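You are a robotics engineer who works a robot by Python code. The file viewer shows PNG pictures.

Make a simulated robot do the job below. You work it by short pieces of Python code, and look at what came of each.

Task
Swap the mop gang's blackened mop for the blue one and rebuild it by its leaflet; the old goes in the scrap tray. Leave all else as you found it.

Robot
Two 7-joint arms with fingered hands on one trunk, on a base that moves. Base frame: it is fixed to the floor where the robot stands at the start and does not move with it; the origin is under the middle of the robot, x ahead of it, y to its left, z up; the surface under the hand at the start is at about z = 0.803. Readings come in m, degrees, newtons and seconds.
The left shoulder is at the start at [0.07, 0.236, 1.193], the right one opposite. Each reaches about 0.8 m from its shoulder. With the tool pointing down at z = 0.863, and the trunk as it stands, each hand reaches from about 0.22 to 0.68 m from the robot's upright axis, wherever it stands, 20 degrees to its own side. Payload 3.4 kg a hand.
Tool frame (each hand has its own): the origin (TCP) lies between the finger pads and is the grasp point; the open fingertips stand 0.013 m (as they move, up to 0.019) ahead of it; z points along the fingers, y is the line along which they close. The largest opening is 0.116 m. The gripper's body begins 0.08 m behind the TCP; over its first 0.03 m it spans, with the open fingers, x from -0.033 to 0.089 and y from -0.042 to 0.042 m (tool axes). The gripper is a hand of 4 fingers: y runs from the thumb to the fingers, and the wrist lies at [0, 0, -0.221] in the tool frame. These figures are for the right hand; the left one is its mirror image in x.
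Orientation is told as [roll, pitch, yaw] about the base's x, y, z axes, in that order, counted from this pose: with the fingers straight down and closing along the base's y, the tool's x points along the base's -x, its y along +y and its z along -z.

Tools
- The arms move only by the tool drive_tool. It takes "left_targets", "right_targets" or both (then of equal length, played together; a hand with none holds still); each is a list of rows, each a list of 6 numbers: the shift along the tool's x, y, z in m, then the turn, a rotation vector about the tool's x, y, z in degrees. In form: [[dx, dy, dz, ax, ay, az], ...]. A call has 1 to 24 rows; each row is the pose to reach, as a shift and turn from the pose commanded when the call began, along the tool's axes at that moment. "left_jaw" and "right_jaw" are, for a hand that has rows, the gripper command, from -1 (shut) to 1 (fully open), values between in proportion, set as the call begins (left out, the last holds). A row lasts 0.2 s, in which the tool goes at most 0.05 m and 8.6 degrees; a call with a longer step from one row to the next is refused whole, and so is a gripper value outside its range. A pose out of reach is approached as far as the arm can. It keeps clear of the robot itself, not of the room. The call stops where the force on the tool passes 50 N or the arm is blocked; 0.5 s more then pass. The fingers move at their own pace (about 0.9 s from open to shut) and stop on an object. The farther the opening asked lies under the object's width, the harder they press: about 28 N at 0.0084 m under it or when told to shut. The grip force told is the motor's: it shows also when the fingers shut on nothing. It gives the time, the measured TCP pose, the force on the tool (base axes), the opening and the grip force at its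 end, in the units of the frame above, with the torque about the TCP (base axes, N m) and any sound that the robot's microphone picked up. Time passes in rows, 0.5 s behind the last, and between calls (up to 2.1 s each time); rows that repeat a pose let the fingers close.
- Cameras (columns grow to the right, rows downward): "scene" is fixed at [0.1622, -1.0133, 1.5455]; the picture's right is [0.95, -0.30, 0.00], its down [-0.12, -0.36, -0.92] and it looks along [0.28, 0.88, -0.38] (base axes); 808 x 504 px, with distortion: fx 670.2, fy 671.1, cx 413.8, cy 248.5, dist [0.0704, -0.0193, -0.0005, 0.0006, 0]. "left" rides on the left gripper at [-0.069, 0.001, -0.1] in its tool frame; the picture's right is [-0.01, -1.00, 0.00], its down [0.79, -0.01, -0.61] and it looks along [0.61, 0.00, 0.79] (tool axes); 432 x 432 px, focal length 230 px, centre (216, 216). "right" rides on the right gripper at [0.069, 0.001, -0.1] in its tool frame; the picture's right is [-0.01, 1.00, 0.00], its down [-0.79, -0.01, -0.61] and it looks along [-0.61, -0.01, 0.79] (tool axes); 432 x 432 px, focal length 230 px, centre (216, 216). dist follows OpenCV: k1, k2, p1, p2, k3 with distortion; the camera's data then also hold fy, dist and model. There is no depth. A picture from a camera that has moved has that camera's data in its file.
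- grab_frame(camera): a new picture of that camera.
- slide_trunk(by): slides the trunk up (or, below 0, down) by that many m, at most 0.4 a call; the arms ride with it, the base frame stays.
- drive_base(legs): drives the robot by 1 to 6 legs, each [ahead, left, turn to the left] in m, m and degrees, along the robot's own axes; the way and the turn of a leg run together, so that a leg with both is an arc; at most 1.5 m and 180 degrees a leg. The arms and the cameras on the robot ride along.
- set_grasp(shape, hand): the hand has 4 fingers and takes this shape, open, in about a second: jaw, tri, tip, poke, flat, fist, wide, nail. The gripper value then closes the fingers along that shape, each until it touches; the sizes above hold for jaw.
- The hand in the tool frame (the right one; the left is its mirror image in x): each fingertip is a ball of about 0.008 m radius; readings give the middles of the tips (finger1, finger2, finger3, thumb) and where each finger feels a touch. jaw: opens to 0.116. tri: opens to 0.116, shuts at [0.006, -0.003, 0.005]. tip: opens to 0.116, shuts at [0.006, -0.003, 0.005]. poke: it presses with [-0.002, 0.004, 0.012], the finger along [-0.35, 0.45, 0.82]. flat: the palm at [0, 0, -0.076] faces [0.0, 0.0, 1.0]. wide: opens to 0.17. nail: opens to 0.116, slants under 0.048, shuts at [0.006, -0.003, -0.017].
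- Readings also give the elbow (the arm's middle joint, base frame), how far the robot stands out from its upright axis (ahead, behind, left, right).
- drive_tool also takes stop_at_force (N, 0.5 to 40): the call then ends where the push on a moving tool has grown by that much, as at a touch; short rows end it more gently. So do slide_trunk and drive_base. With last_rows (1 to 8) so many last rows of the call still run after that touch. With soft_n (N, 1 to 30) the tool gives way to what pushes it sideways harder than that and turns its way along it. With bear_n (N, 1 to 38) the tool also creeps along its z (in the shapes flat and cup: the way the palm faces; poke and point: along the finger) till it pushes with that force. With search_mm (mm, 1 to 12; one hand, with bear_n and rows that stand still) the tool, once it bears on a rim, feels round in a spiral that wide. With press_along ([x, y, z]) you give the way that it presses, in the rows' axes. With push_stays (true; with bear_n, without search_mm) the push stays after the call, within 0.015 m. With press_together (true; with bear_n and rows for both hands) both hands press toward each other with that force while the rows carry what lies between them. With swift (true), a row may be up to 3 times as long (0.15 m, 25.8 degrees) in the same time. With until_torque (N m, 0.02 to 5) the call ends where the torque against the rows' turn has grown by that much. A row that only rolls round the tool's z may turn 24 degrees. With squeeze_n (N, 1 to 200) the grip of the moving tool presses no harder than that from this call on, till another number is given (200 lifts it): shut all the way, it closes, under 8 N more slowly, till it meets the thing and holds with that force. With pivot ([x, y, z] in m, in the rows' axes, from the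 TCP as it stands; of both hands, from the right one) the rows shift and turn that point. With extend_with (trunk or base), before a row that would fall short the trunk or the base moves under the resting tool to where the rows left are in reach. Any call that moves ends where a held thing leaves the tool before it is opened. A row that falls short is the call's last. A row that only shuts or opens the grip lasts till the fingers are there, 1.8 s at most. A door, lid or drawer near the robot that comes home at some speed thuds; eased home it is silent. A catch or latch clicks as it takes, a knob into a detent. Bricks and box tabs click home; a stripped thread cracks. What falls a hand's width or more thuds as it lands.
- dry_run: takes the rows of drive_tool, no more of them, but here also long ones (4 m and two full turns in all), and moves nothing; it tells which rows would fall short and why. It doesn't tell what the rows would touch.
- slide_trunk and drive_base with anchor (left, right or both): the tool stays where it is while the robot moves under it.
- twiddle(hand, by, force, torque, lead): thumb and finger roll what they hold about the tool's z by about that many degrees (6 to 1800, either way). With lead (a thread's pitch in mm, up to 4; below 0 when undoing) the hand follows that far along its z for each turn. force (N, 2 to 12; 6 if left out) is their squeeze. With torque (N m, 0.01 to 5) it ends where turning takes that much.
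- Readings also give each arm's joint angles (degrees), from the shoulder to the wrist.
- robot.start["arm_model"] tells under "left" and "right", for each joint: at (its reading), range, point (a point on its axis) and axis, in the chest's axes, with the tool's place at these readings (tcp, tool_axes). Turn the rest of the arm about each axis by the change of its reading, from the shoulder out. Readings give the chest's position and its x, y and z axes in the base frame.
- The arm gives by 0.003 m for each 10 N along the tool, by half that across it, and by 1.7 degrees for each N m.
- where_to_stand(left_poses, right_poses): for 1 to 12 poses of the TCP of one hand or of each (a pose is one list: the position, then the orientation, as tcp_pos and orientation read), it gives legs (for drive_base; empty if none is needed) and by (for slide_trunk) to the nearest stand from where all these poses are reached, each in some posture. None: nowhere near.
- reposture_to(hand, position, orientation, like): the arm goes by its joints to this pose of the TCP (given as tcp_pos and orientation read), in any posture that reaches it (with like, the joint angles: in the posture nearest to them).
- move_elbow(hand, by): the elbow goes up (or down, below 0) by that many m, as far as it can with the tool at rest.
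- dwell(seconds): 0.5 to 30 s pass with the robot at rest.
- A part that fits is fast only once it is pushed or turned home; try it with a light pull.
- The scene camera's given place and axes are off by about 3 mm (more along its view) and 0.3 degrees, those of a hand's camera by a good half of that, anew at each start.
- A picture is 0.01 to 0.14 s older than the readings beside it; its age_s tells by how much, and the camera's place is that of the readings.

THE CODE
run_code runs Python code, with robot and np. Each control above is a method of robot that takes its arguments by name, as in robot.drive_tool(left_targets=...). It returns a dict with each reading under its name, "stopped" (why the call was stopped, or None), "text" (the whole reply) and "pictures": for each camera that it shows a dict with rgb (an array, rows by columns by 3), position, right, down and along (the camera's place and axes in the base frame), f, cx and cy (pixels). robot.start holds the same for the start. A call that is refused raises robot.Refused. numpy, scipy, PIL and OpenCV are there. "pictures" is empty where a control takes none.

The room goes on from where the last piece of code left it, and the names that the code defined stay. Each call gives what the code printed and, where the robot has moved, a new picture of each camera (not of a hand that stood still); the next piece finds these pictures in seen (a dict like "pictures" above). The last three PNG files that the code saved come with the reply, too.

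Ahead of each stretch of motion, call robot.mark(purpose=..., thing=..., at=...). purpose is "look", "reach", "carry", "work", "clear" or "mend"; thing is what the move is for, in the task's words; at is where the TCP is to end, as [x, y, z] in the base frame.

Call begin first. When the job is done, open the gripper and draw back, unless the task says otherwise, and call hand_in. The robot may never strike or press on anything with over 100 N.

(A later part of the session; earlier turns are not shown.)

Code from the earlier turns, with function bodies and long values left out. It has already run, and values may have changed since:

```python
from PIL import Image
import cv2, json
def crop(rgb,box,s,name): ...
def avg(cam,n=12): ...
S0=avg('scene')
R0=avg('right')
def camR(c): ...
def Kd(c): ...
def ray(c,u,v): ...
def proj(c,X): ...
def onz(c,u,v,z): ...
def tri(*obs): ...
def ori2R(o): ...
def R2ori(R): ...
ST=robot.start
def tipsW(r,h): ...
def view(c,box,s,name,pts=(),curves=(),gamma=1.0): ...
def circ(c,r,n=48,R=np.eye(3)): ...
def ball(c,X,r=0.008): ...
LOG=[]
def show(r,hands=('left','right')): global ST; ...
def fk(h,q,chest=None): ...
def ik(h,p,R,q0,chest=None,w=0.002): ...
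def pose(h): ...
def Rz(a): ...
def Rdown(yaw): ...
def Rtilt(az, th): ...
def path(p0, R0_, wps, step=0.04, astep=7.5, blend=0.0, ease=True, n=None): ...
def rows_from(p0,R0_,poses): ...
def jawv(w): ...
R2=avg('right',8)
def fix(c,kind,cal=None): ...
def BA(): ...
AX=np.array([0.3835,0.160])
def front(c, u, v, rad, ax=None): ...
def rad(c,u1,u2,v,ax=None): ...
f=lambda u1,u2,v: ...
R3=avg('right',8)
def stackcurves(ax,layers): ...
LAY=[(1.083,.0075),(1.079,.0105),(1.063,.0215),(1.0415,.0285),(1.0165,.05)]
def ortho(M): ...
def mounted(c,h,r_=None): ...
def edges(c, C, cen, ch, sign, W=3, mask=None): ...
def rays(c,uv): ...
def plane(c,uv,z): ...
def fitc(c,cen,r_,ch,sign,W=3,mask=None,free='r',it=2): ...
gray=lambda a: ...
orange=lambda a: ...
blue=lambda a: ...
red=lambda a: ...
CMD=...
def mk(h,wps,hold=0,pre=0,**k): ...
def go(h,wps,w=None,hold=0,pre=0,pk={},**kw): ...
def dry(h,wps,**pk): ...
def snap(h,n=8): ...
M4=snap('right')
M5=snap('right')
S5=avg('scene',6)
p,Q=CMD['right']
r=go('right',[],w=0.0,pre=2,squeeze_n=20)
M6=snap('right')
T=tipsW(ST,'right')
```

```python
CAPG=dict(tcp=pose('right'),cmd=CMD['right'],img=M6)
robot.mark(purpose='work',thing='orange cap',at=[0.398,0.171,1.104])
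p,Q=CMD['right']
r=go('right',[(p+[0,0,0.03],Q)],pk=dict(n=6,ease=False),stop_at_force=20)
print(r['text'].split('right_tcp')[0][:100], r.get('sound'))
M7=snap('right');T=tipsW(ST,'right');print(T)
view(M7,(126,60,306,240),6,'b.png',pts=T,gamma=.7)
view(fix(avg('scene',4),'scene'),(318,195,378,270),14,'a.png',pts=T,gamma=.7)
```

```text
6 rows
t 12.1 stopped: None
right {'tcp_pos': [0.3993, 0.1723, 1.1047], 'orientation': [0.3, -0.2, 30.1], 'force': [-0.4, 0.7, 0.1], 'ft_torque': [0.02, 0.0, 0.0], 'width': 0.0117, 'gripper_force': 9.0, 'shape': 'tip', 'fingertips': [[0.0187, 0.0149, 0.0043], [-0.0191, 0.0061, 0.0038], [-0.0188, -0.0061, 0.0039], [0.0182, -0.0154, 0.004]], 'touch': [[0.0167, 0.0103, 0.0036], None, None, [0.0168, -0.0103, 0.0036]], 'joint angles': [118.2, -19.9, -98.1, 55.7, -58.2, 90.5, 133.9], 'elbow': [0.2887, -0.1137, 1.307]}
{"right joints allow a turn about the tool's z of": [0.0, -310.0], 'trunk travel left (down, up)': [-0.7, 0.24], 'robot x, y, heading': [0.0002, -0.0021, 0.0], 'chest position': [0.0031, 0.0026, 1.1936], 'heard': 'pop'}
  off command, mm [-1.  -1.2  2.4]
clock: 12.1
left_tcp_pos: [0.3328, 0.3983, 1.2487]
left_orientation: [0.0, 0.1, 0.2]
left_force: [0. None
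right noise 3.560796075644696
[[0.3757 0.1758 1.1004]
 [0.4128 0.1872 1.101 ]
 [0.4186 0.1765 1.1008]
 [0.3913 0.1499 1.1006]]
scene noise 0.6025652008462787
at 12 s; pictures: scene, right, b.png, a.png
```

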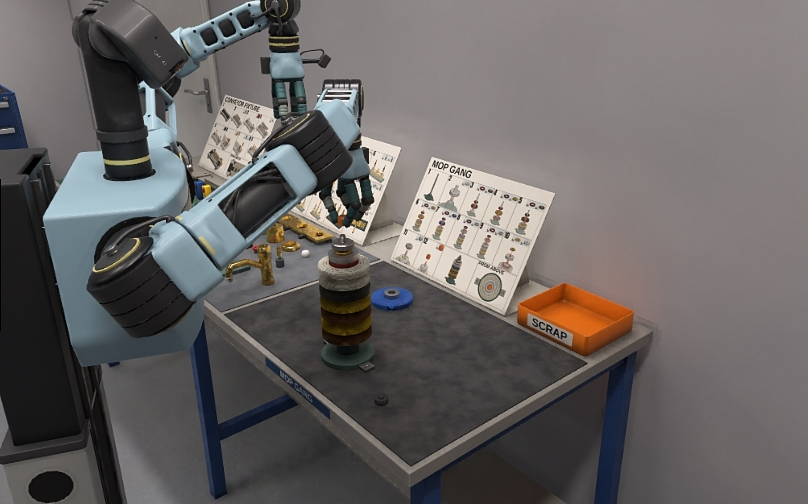

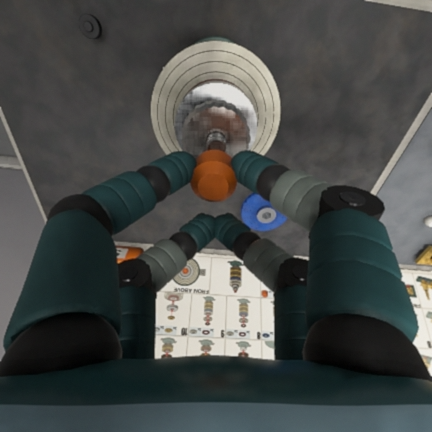

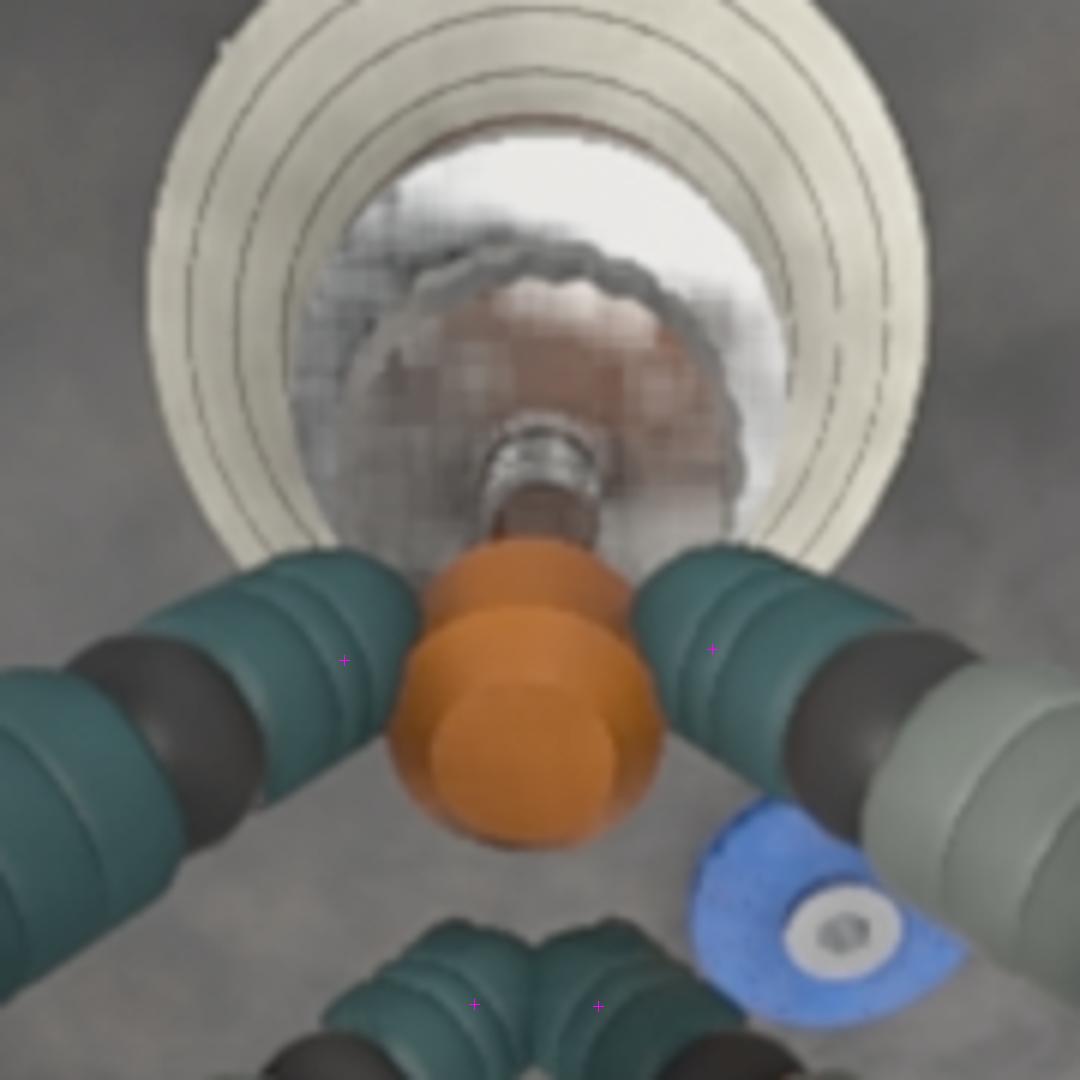

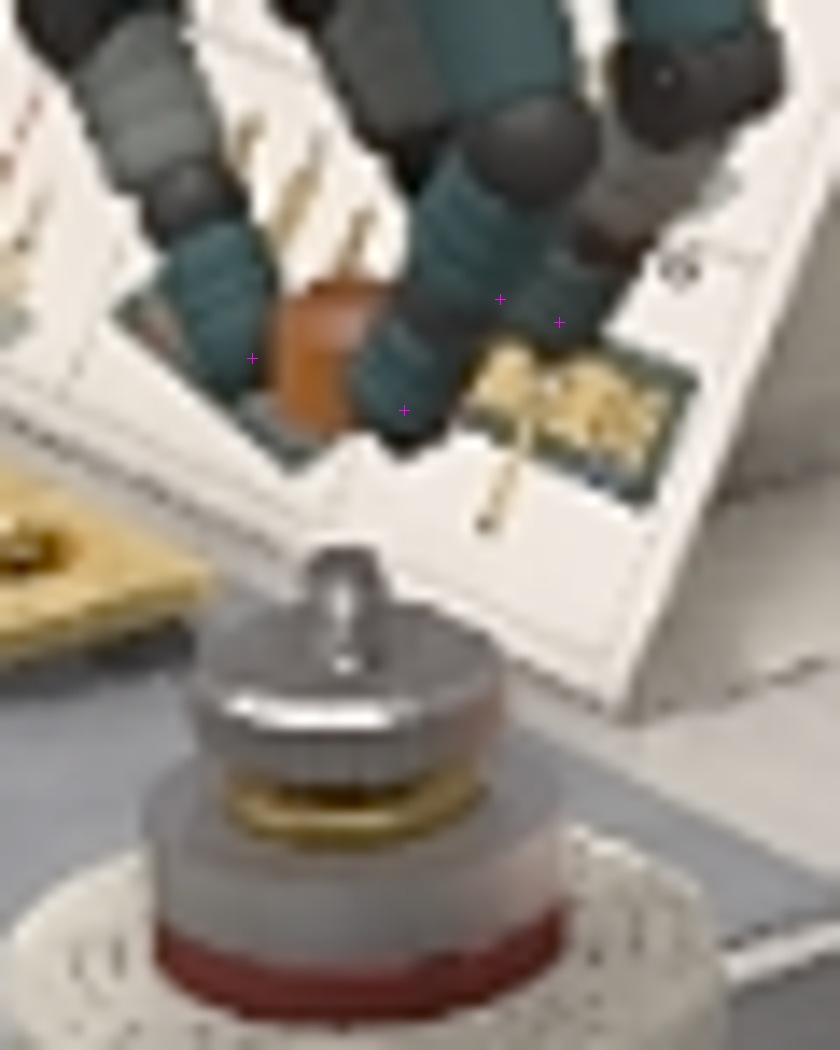

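```python
Q=Rdown(30); PCAP=np.array([0.466,-0.065,0.817])
robot.mark(purpose='carry',thing='orange cap',at=list(PCAP))
r=go('right',[([0.435,0.06,1.10],Q),([*PCAP[:2],0.93],Q),([*PCAP[:2],0.828],Q)],pk=dict(blend=1.0))
r=go('right',[([*PCAP[:2],0.810],Q)],pk=dict(n=6,ease=False),stop_at_force=2)
M8=snap('right');T=tipsW(ST,'right');print(T)
view(M8,(126,60,306,240),6,'b.png',pts=T,gamma=.7)
```

```text
12 rows
t 13.9 stopped: stopped in row 7 (right hand): the held thing left the tool; the commanded pose is now the measured one
right {'tcp_pos': [0.4449, 0.0213, 1.0428], 'orientation': [0.3, -0.2, 30.1], 'force': [-0.5, -0.4, -0.1], 'ft_torque': [-0.06, 0.01, -0.01], 'width': 0.0, 'gripper_force': 0.1, 'shape': 'tip', 'fingertips': [[0.0192, 0.0068, 0.0051], [-0.0195, 0.0061, 0.0055], [-0.0194, -0.0052, 0.0055], [0.019, -0.0101, 0.0046]], 'joint angles': [114.2, 10.9, -105.2, 87.9, -65.6, 80.9, 131.9], 'elbow': [0.3233, -0.2613, 1.2986]}
{"right joints allow a turn about the tool's z of": [70.0, -300.0], 'trunk travel left (down, up)': [-0.7, 0.24], 'robot x, y, heading': [0.0002, -0.0022, 0.0], 'chest position': [0.0031, 0.0023, 1.1936], 'heard': 'thud', 'stopped in row 7 (right hand)': 'the held thing left the tool; the commanded pose is now the measured one'}
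  off command, mm [-21.1  86.3 214.8]
6 rows
t 24.9 stopped: stopped in row 6 (right hand): the force on the tool changed by as much as was asked; the commanded pose now lies on the row's line, as far along as the tool got
right {'tcp_pos': [0.4638, -0.061, 0.8172], 'orientation': [0.5, -0.4, 30.2], 'force': [-0.8, 1.2, 3.1], 'ft_torque': [0.02, -0.01, 0.02], 'width': 0.0, 'gripper_force': 19.7, 'shape': 'tip', 'fingertips': [[0.0186, 0.003, 0.0034], [-0.0192, 0.0037, 0.0045], [-0.0182, -0.0026, 0.0042], [0.0193, -0.0059, 0.0026]], 'joint angles': [93.3, 17.4, -122.9, 87.8, -84.7, 57.7, 127.8], 'elbow': [0.3369, -0.2942, 1.1975]}
{"right joints allow a turn about the tool's z of": [40.0, -300.0], 'trunk travel left (down, up)': [-0.703, 0.237], 'robot x, y, heading': [0.0002, -0.0021, 0.0], 'chest position': [0.0013, 0.002, 1.1958], 'heard': 'thud', 'stopped in row 6 (right hand)': "the force on the tool changed by as much as was asked; the commanded pose now lies on the row's line, as far along as the tool got"}
  off command, mm [-2.2  4.   7.2]
right noise 2.4816576349513966
[[ 0.4462 -0.0677  0.8137]
 [ 0.4785 -0.0481  0.8129]
 [ 0.4808 -0.054   0.8131]
 [ 0.4501 -0.0758  0.8144]]
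at 25 s; pictures: scene, right, b.png
```

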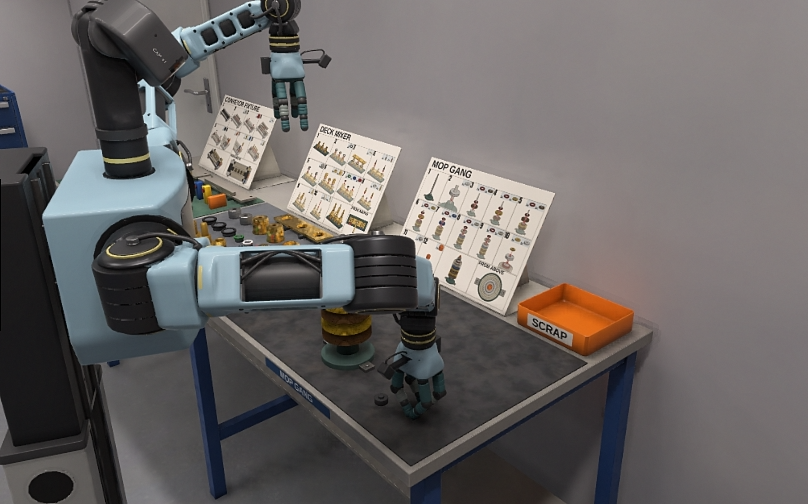

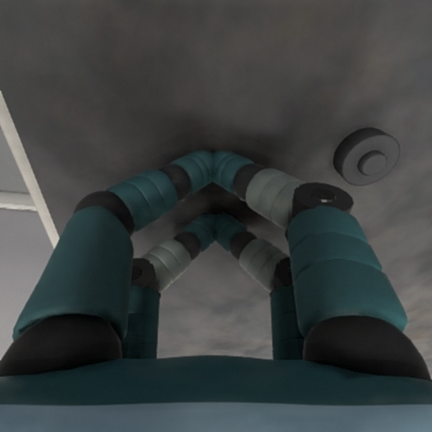

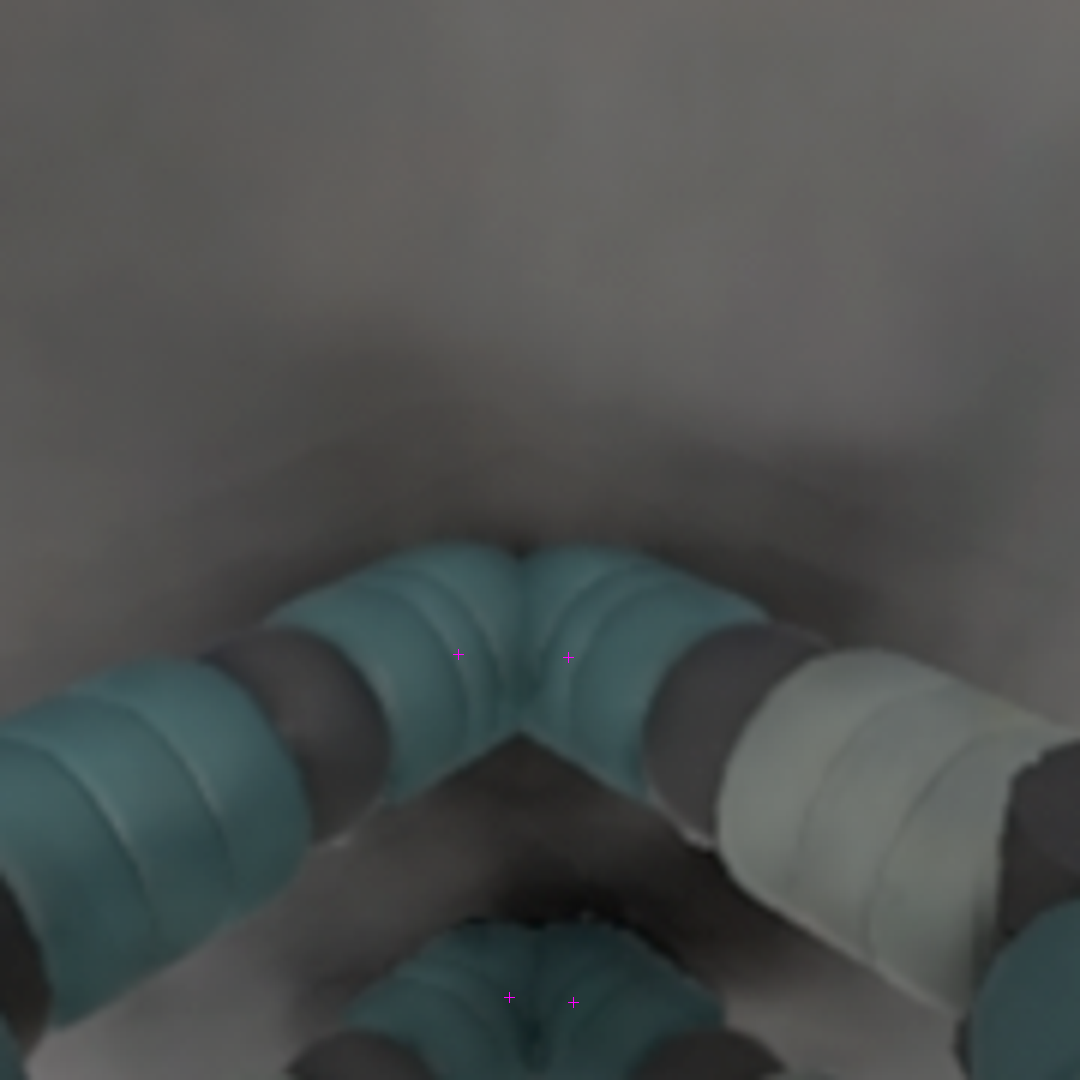

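```python
S9=avg('scene',8);L9=snap('left')
Image.fromarray(S9['rgb']).resize((1616,1008),Image.BICUBIC).save('a.png')
view(L9,(0,0,432,432),3,'b.png')
d=abs(S9['rgb'].astype(int)-S0['rgb']).sum(2)
Image.fromarray(np.clip(d*4,0,255).astype(np.uint8)).resize((1616,1008)).save('c.png')
print(LOG[-2]['text'][-500:]);print(LOG[-1]['text'][-500:])
```

```text
scene noise 0.6902925248891589
left noise 4.8211256856500935
, 87.9, -65.6, 80.9, 131.9]
right_elbow: [0.3233, -0.2613, 1.2986]
right joints allow a turn about the tool's z of: [70.0, -300.0]
trunk travel left (down, up): [-0.7, 0.24]
robot x, y, heading: [0.0002, -0.0022, 0.0]
stands out: [0.491, 0.263, 0.547, 0.323]
chest position: [0.0031, 0.0023, 1.1936]
chest axes: [[1.0, -0.0001, -0.0018], [0.0001, 1.0, -0.0021], [0.0018, 0.0021, 1.0]]
heard: thud
stopped in row 7 (right hand): the held thing left the tool; the commanded pose is now the measured one
 -0.2942, 1.1975]
right joints allow a turn about the tool's z of: [40.0, -300.0]
trunk travel left (down, up): [-0.703, 0.237]
robot x, y, heading: [0.0002, -0.0021, 0.0]
stands out: [0.512, 0.263, 0.547, 0.367]
chest position: [0.0013, 0.002, 1.1958]
chest axes: [[1.0, 0.0, -0.002], [0.0, 1.0, -0.001], [0.002, 0.001, 1.0]]
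heard: thud
stopped in row 6 (right hand): the force on the tool changed by as much as was asked; the commanded pose now lies on the row's line, as far along as the tool got
at 25 s; pictures: a.png, b.png, c.png
```

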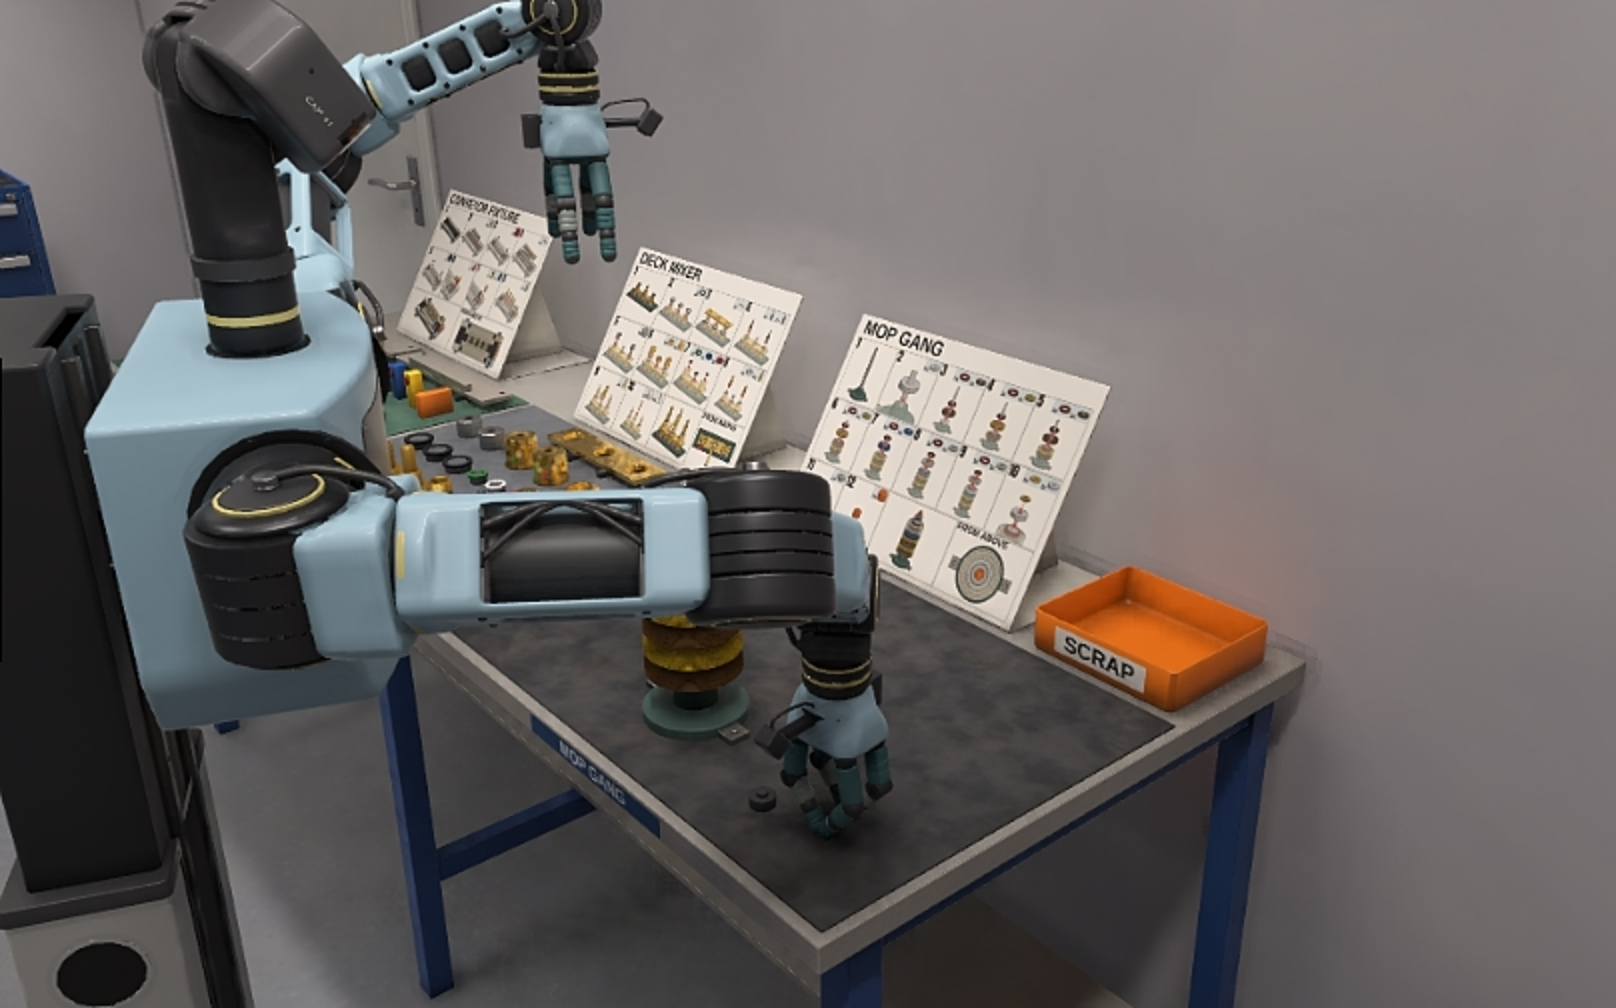

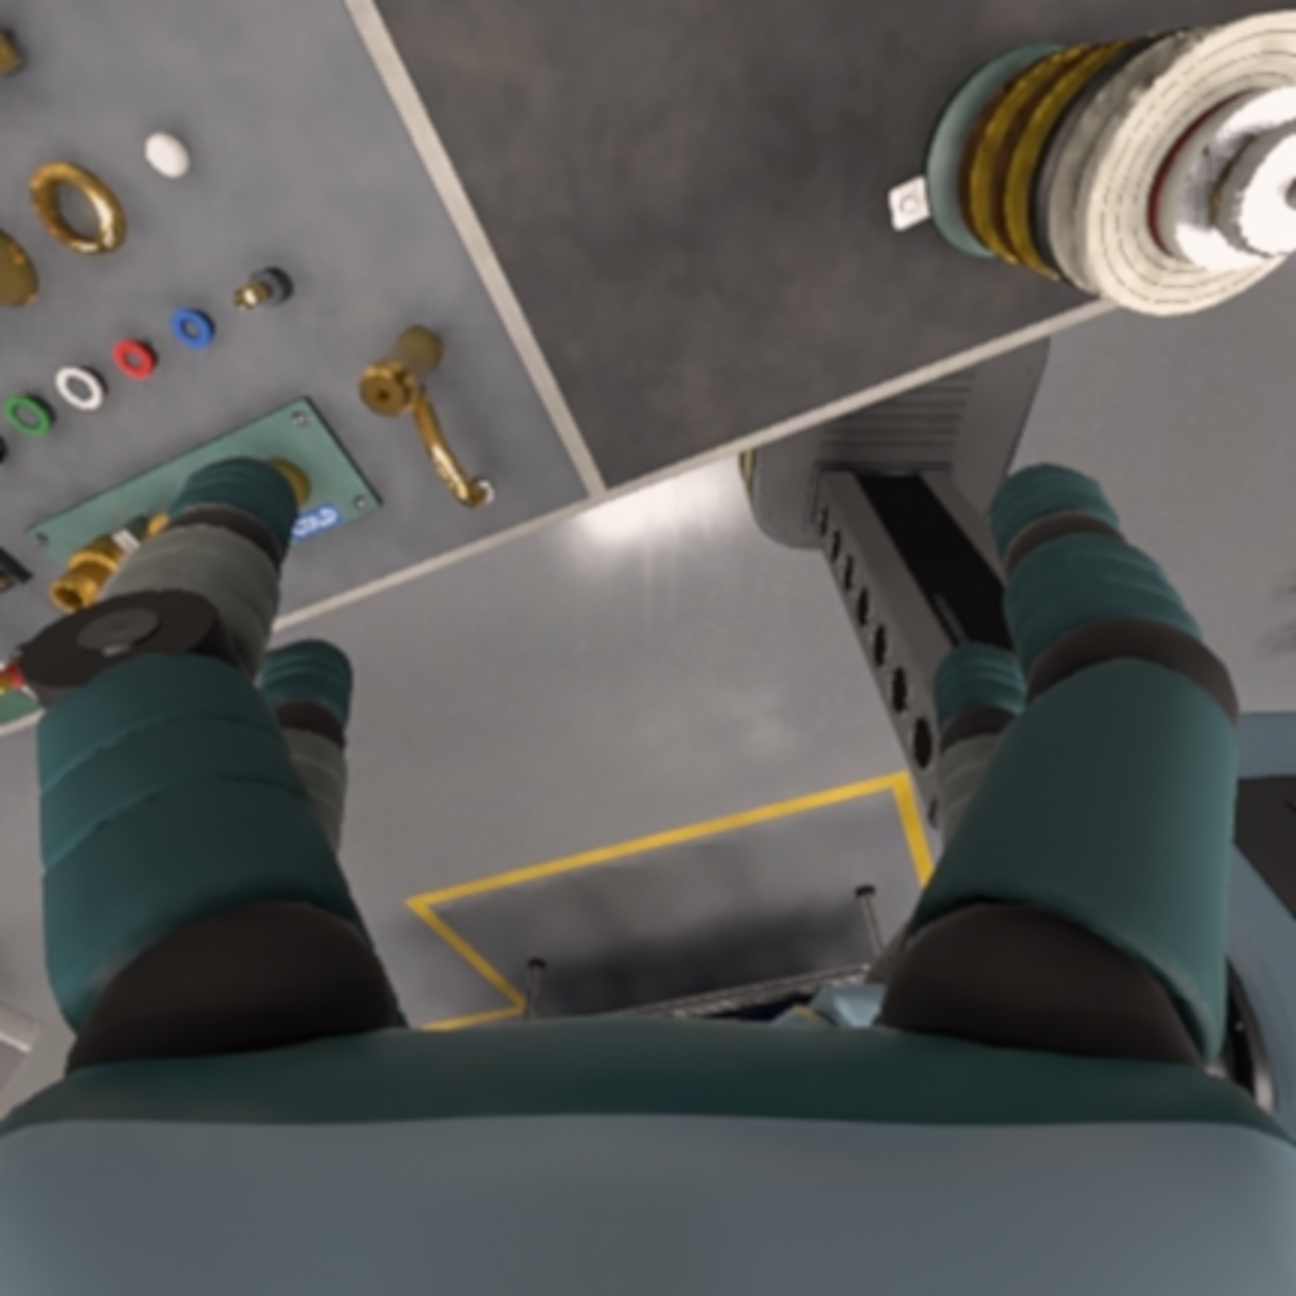

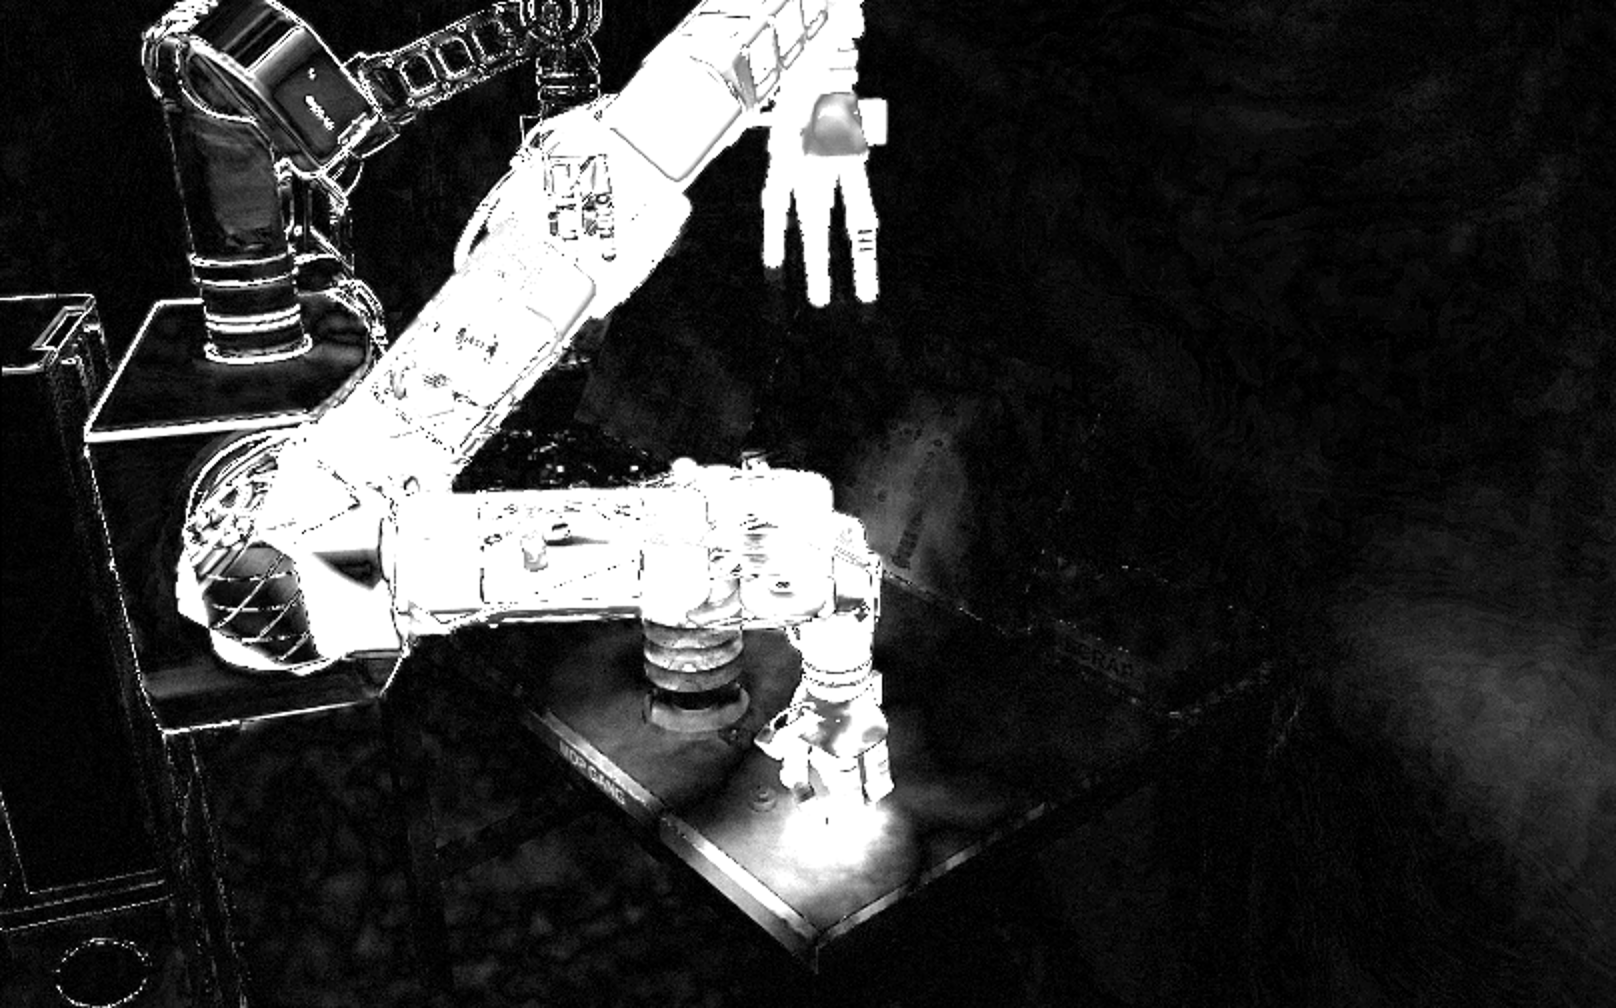

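```python
for l in LOG: print(l.get('clock'),list(l['pictures'].keys()))
ps=LOG[-2]['pictures']
for i,(k,v) in enumerate(ps.items()):
    Image.fromarray(v['rgb']).resize((v['rgb'].shape[1]*2,v['rgb'].shape[0]*2),Image.BICUBIC).save('abc'[i]+'.png')
```

```text
0.9 []
3.1 []
5.0 []
5.9 []
7.2 []
9.0 []
10.4 []
12.1 []
13.9 []
24.9 []
at 25 s; pictures: none, as the robot has not moved
```

```python
class Stop(Exception): pass
_go=go
def go(h,wps,w=None,hold=0,pre=0,pk={},may=False,**kw):
    r=_go(h,wps,w,hold,pre,pk,**kw)
    if r['stopped'] and not may: raise Stop(r['stopped'])
    return r
robot.mark(purpose='mend',thing='orange cap',at=[0.48,-0.2,1.15])
r=go('right',[([0.465,-0.07,0.90],Rdown(30)),([0.48,-0.2,1.15],Rdown(10))],w=0.116,pk=dict(blend=1),squeeze_n=200)
S9=avg('scene',8);M9=snap('right')
Image.fromarray(S9['rgb']).resize((1616,1008),Image.BICUBIC).save('a.png')
view(M9,(0,0,432,432),3,'b.png')
```

```text
11 rows
t 28.4 stopped: None
right {'tcp_pos': [0.4823, -0.1987, 1.1524], 'orientation': [-0.4, -0.1, 9.6], 'force': [0.5, -0.5, 0.4], 'ft_torque': [-0.01, 0.01, 0.0], 'width': 0.1148, 'gripper_force': 0.0, 'shape': 'tip', 'fingertips': [[0.0187, 0.0657, 0.0054], [-0.0187, 0.066, 0.0052], [-0.0192, -0.0669, 0.0054], [0.0191, -0.066, 0.0042]], 'joint angles': [128.1, 41.4, -109.4, 90.8, -62.6, 96.8, 126.4], 'elbow': [0.2528, -0.3967, 1.3251]}
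{"right joints allow a turn about the tool's z of": [50.0, -300.0], 'trunk travel left (down, up)': [-0.703, 0.237], 'robot x, y, heading': [0.0002, -0.0021, 0.0], 'chest position': [0.0014, 0.0015, 1.1957]}
  off command, mm [2.3 1.3 2.4]
scene noise 0.6902294417356365
right noise 3.81380864246882
at 28 s; pictures: scene, right, a.png, b.png
```

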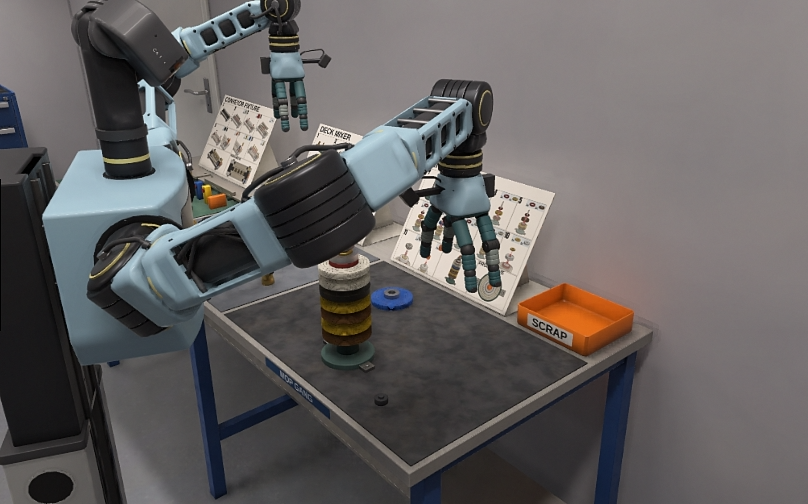

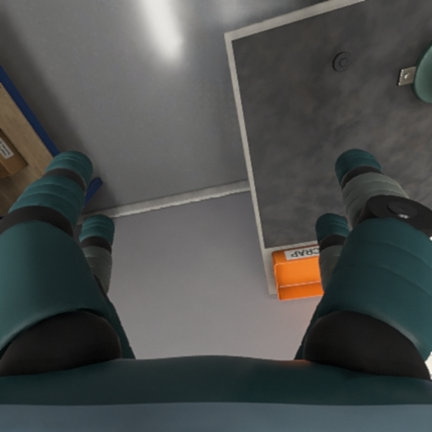

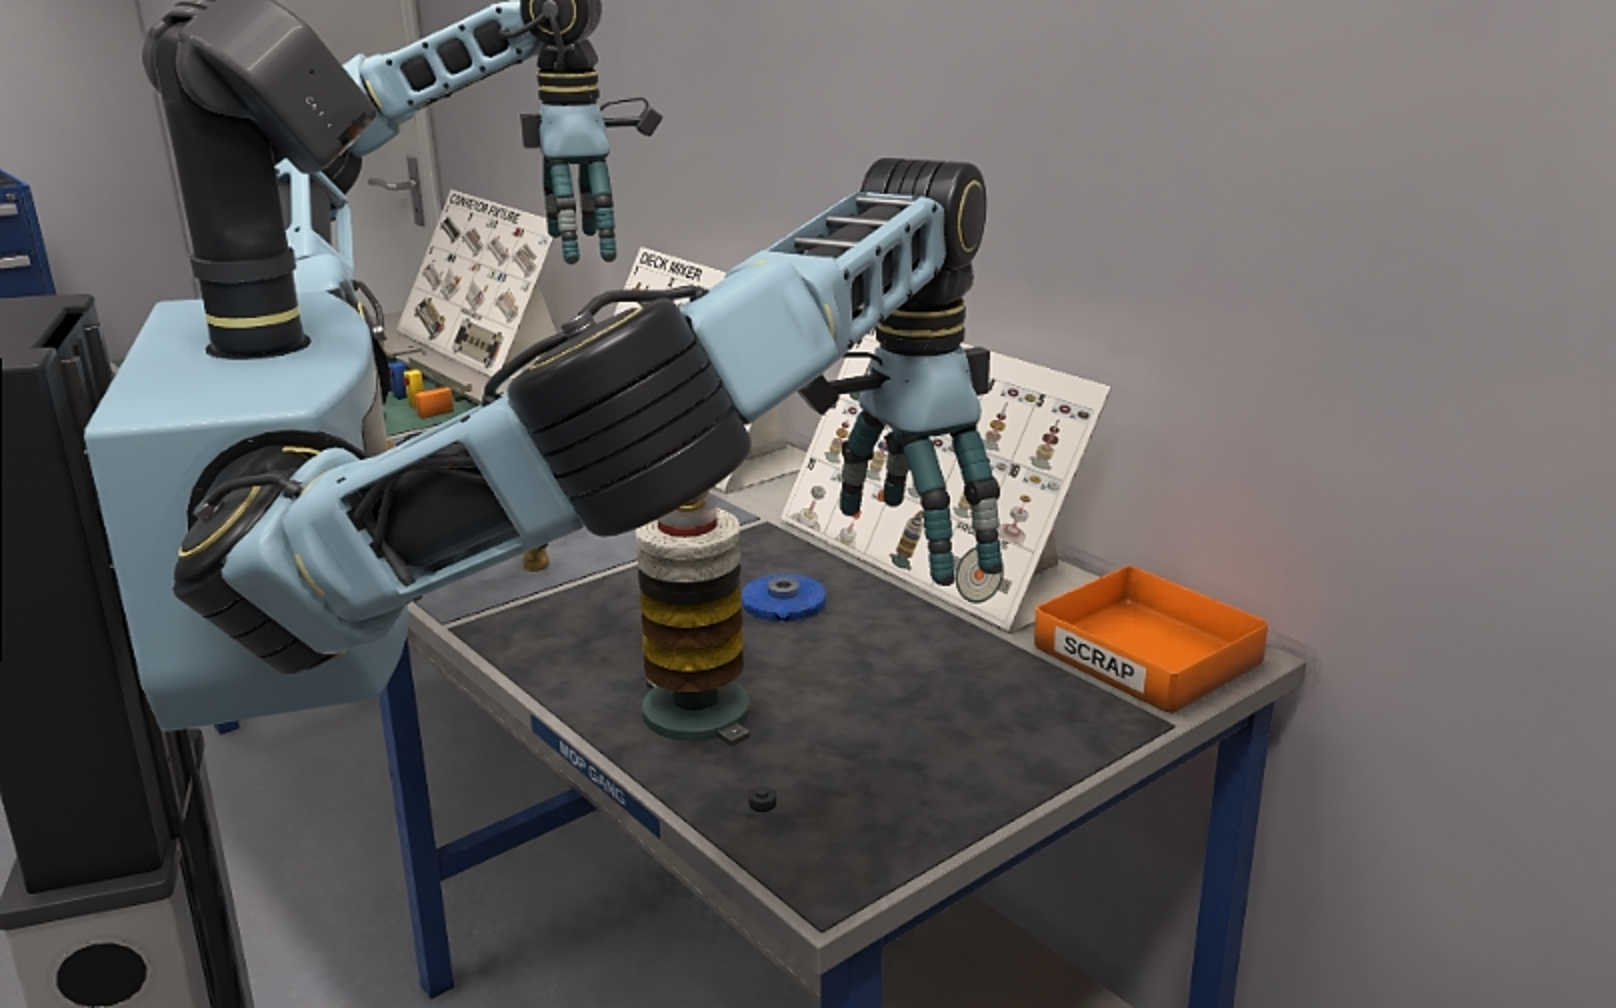

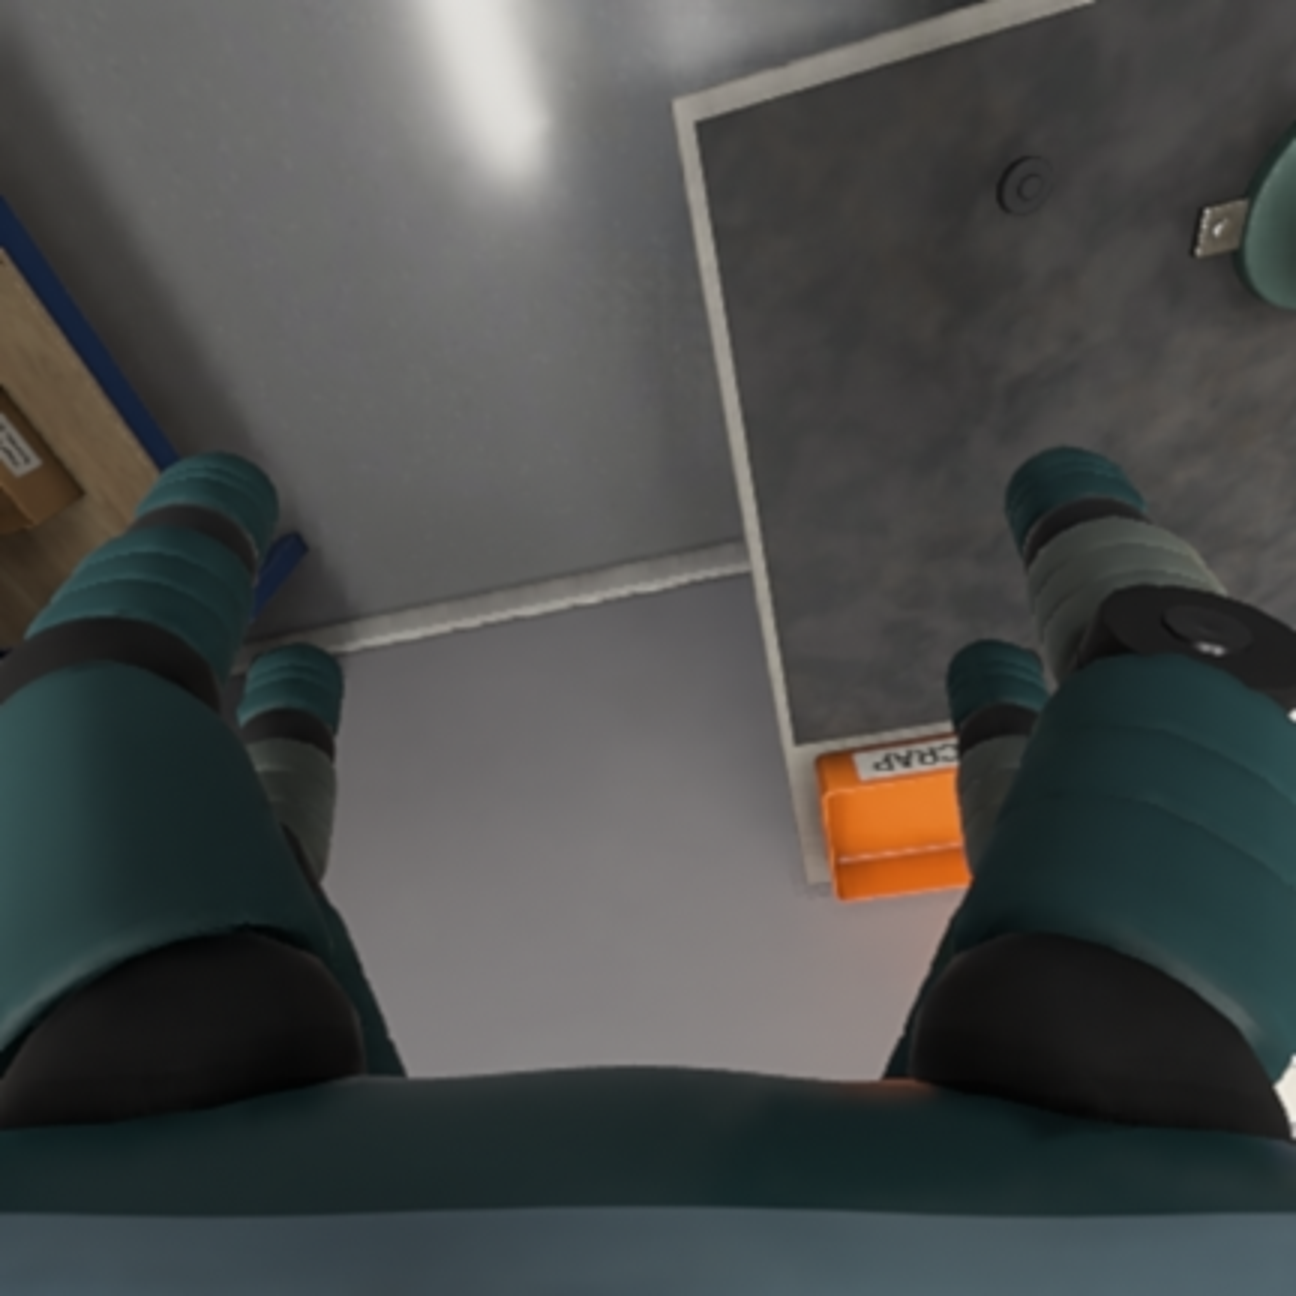

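```python
def findorange(c,smin=110,vmin=45):
    hsv=cv2.cvtColor(c['rgb'],cv2.COLOR_RGB2HSV)
    m=((hsv[...,0]>=5)&(hsv[...,0]<=16)&(hsv[...,1]>smin)&(hsv[...,2]>vmin)).astype(np.uint8)
    n,l,s,ce=cv2.connectedComponentsWithStats(m)
    for i in range(1,n):
        if s[i,4]>=1: print(ce[i].round(1)+.5,s[i,4],c['rgb'][l==i].mean(0).round(0),onz(c,*(ce[i]+.5),0.01).round(2))
findorange(M9,90,35)
view(M9,(0,0,260,240),5,'a.png',gamma=.6)
view(S9,(0,340,808,504),2,'b.png',gamma=.5)
for uv in((0,0),(216,0),(432,0),(0,65),(50,150),(100,181),(115,212),(248,184)): print(uv,onz(M9,*uv,0).round(2))
```

```text
[ 0.5 86.5] 1 [89. 74. 56.] [ 0.75 -1.2   0.01]
[  6.3 116.5] 5 [99. 82. 62.] [ 0.9  -1.23  0.01]
[ 15.8 161.5] 1429 [75. 59. 42.] [ 1.15 -1.27  0.01]
[ 14.1 121.3] 14 [96. 80. 61.] [ 0.91 -1.2   0.01]
[  5.5 118.5] 1 [102.  85.  65.] [ 0.91 -1.24  0.01]
[ 17.5 119.5] 1 [103.  86.  66.] [ 0.9  -1.18  0.01]
[ 20.5 122.5] 1 [103.  86.  66.] [ 0.92 -1.17  0.01]
[ 19.  124.5] 2 [96. 80. 61.] [ 0.93 -1.18  0.01]
[ 22.5 125.5] 1 [101.  84.  64.] [ 0.93 -1.16  0.01]
[ 25.5 124.5] 1 [100.  83.  64.] [ 0.92 -1.15  0.01]
[ 22.5 127.5] 1 [99. 82. 62.] [ 0.94 -1.17  0.01]
[ 29.5 131.5] 1 [104.  87.  67.] [ 0.96 -1.14  0.01]
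[ 31. 136.] 2 [102.  85.  65.] [ 0.98 -1.14  0.01]
[ 12.5 140.5] 1 [92. 77. 59.] [ 1.02 -1.25  0.01]
[ 32.5 142.5] 1 [102.  85.  65.] [ 1.02 -1.14  0.01]
[ 34.5 146.5] 1 [101.  84.  64.] [ 1.04 -1.14  0.01]
[ 34.5 149.5] 1 [100.  83.  63.] [ 1.06 -1.14  0.01]
[ 36.5 149.5] 1 [102.  84.  63.] [ 1.06 -1.13  0.01]
[ 22.5 151.5] 1 [99. 82. 62.] [ 1.08 -1.21  0.01]
[ 45.5 155.5] 1 [103.  86.  66.] [ 1.09 -1.09  0.01]
[ 25.5 156.5] 1 [93. 77. 58.] [ 1.11 -1.21  0.01]
[ 33.5 164.5] 1 [98. 81. 61.] [ 1.16 -1.18  0.01]
[ 31.5 166.5] 1 [98. 82. 63.] [ 1.17 -1.19  0.01]
[ 36.5 173.5] 1 [96. 80. 61.] [ 1.21 -1.18  0.01]
[ 18.5 188.5] 1 [68. 56. 42.] [ 1.34 -1.32  0.01]
[  3.9 203.1] 94 [55. 45. 34.] [ 1.48 -1.46  0.01]
[  6.5 210.5] 1 [51. 42. 32.] [ 1.54 -1.46  0.01]
[302.5 247.4] 31 [83. 60. 50.] [1.54 0.63 0.01]
[297.2 277. ] 2101 [195. 102.  40.] [1.89 0.72 0.01]
[301.  361.6] 71 [66. 47. 39.] [3.56 1.42 0.01]
(0, 0) [ 0.43 -1.09  0.  ]
(216, 0) [ 0.29 -0.24  0.  ]
(432, 0) [0.16 0.61 0.  ]
(0, 65) [ 0.66 -1.18  0.  ]
(50, 150) [ 1.05 -1.06  0.  ]
(100, 181) [ 1.21 -0.81  0.  ]
(115, 212) [ 1.44 -0.75  0.  ]
(248, 184) [1.08 0.09 0.  ]
at 28 s; pictures: a.png, b.png
```

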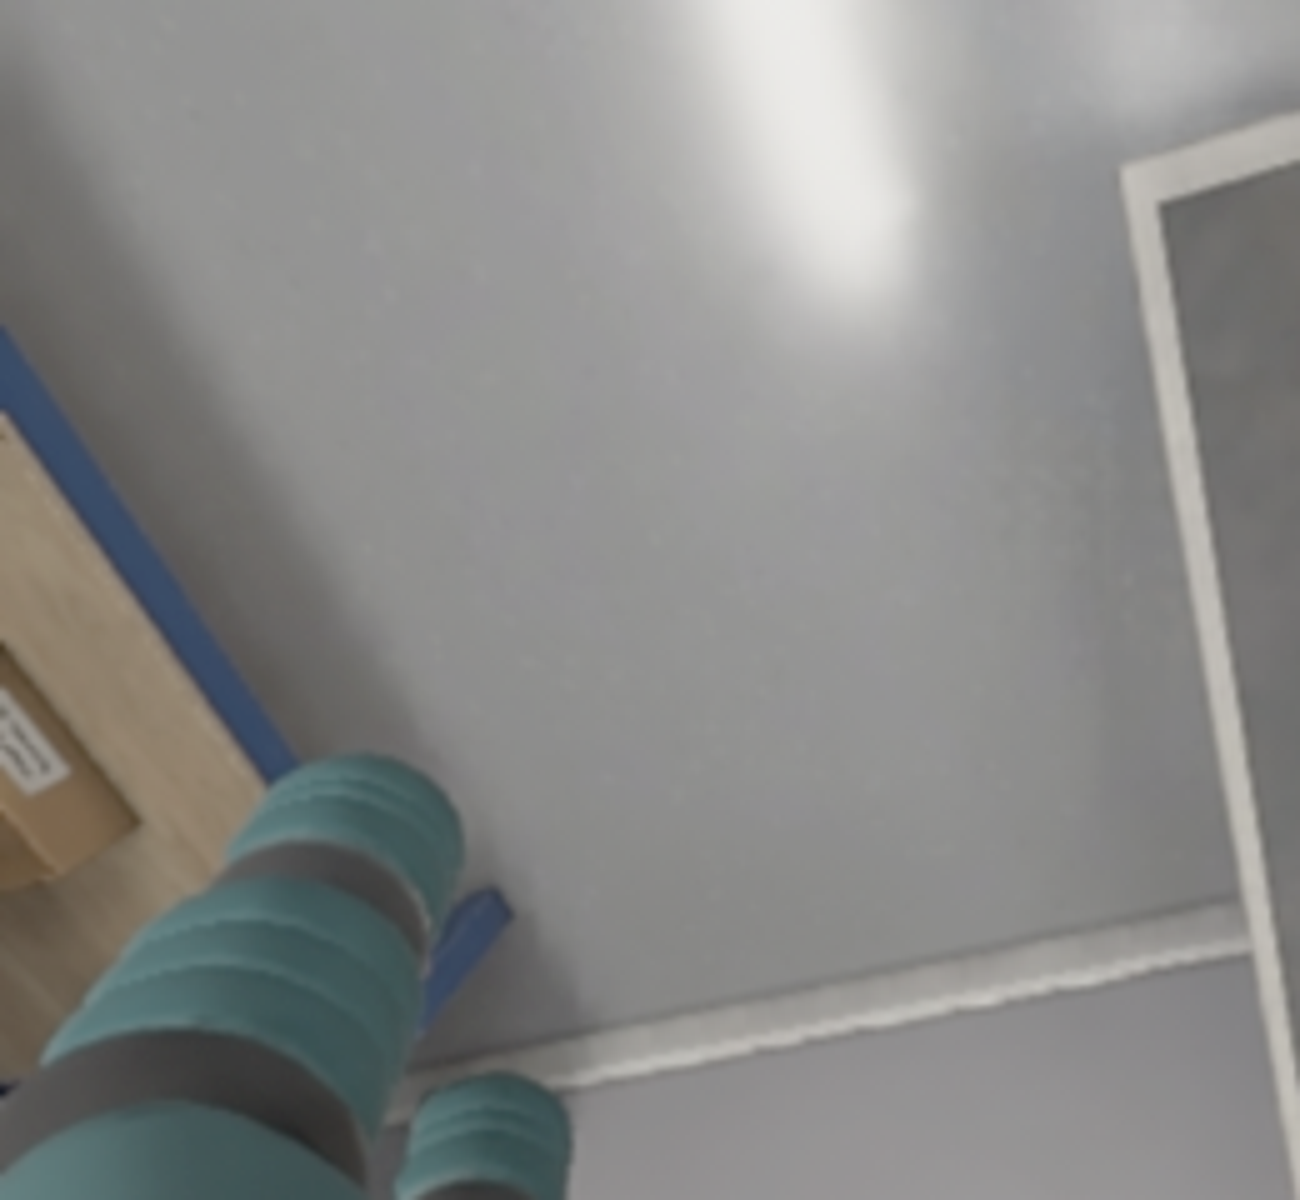

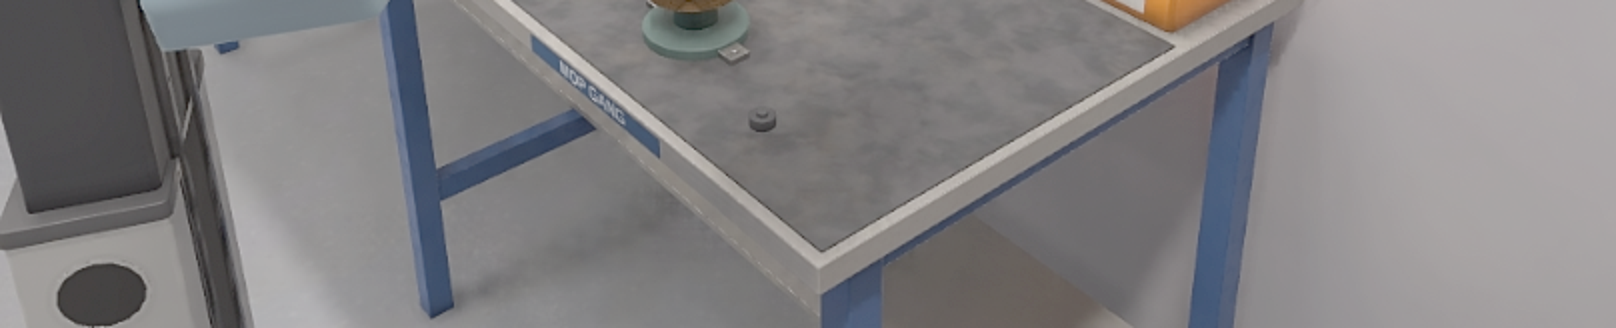

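```python
robot.mark(purpose='mend',thing='orange cap',at=[0.38,-0.56,0.97])
r=go('right',[([0.38,-0.56,0.97],Rdown(95))])
M10=snap('right')
view(M10,(0,0,432,432),3,'b.png',gamma=.7)
```

```text
13 rows
t 32.0 stopped: None
right {'tcp_pos': [0.3806, -0.5587, 0.9749], 'orientation': [-0.2, 0.2, 94.9], 'force': [0.3, 0.5, 0.1], 'ft_torque': [-0.01, -0.01, 0.04], 'width': 0.1148, 'gripper_force': 0.1, 'shape': 'tip', 'fingertips': [[0.0187, 0.0657, 0.0054], [-0.0187, 0.066, 0.0052], [-0.0192, -0.0669, 0.0054], [0.0191, -0.066, 0.0042]], 'joint angles': [115.6, 94.9, -113.5, 91.0, -92.3, 91.8, -8.3], 'elbow': [0.0805, -0.5121, 1.1877]}
{"right joints allow a turn about the tool's z of": [180.0, -160.0], 'trunk travel left (down, up)': [-0.703, 0.237], 'robot x, y, heading': [0.0002, -0.0021, 0.0], 'chest position': [0.0021, -0.0016, 1.1959]}
  off command, mm [0.6 1.3 4.9]
right noise 4.079859153505427
at 32 s; pictures: scene, right, b.png
```

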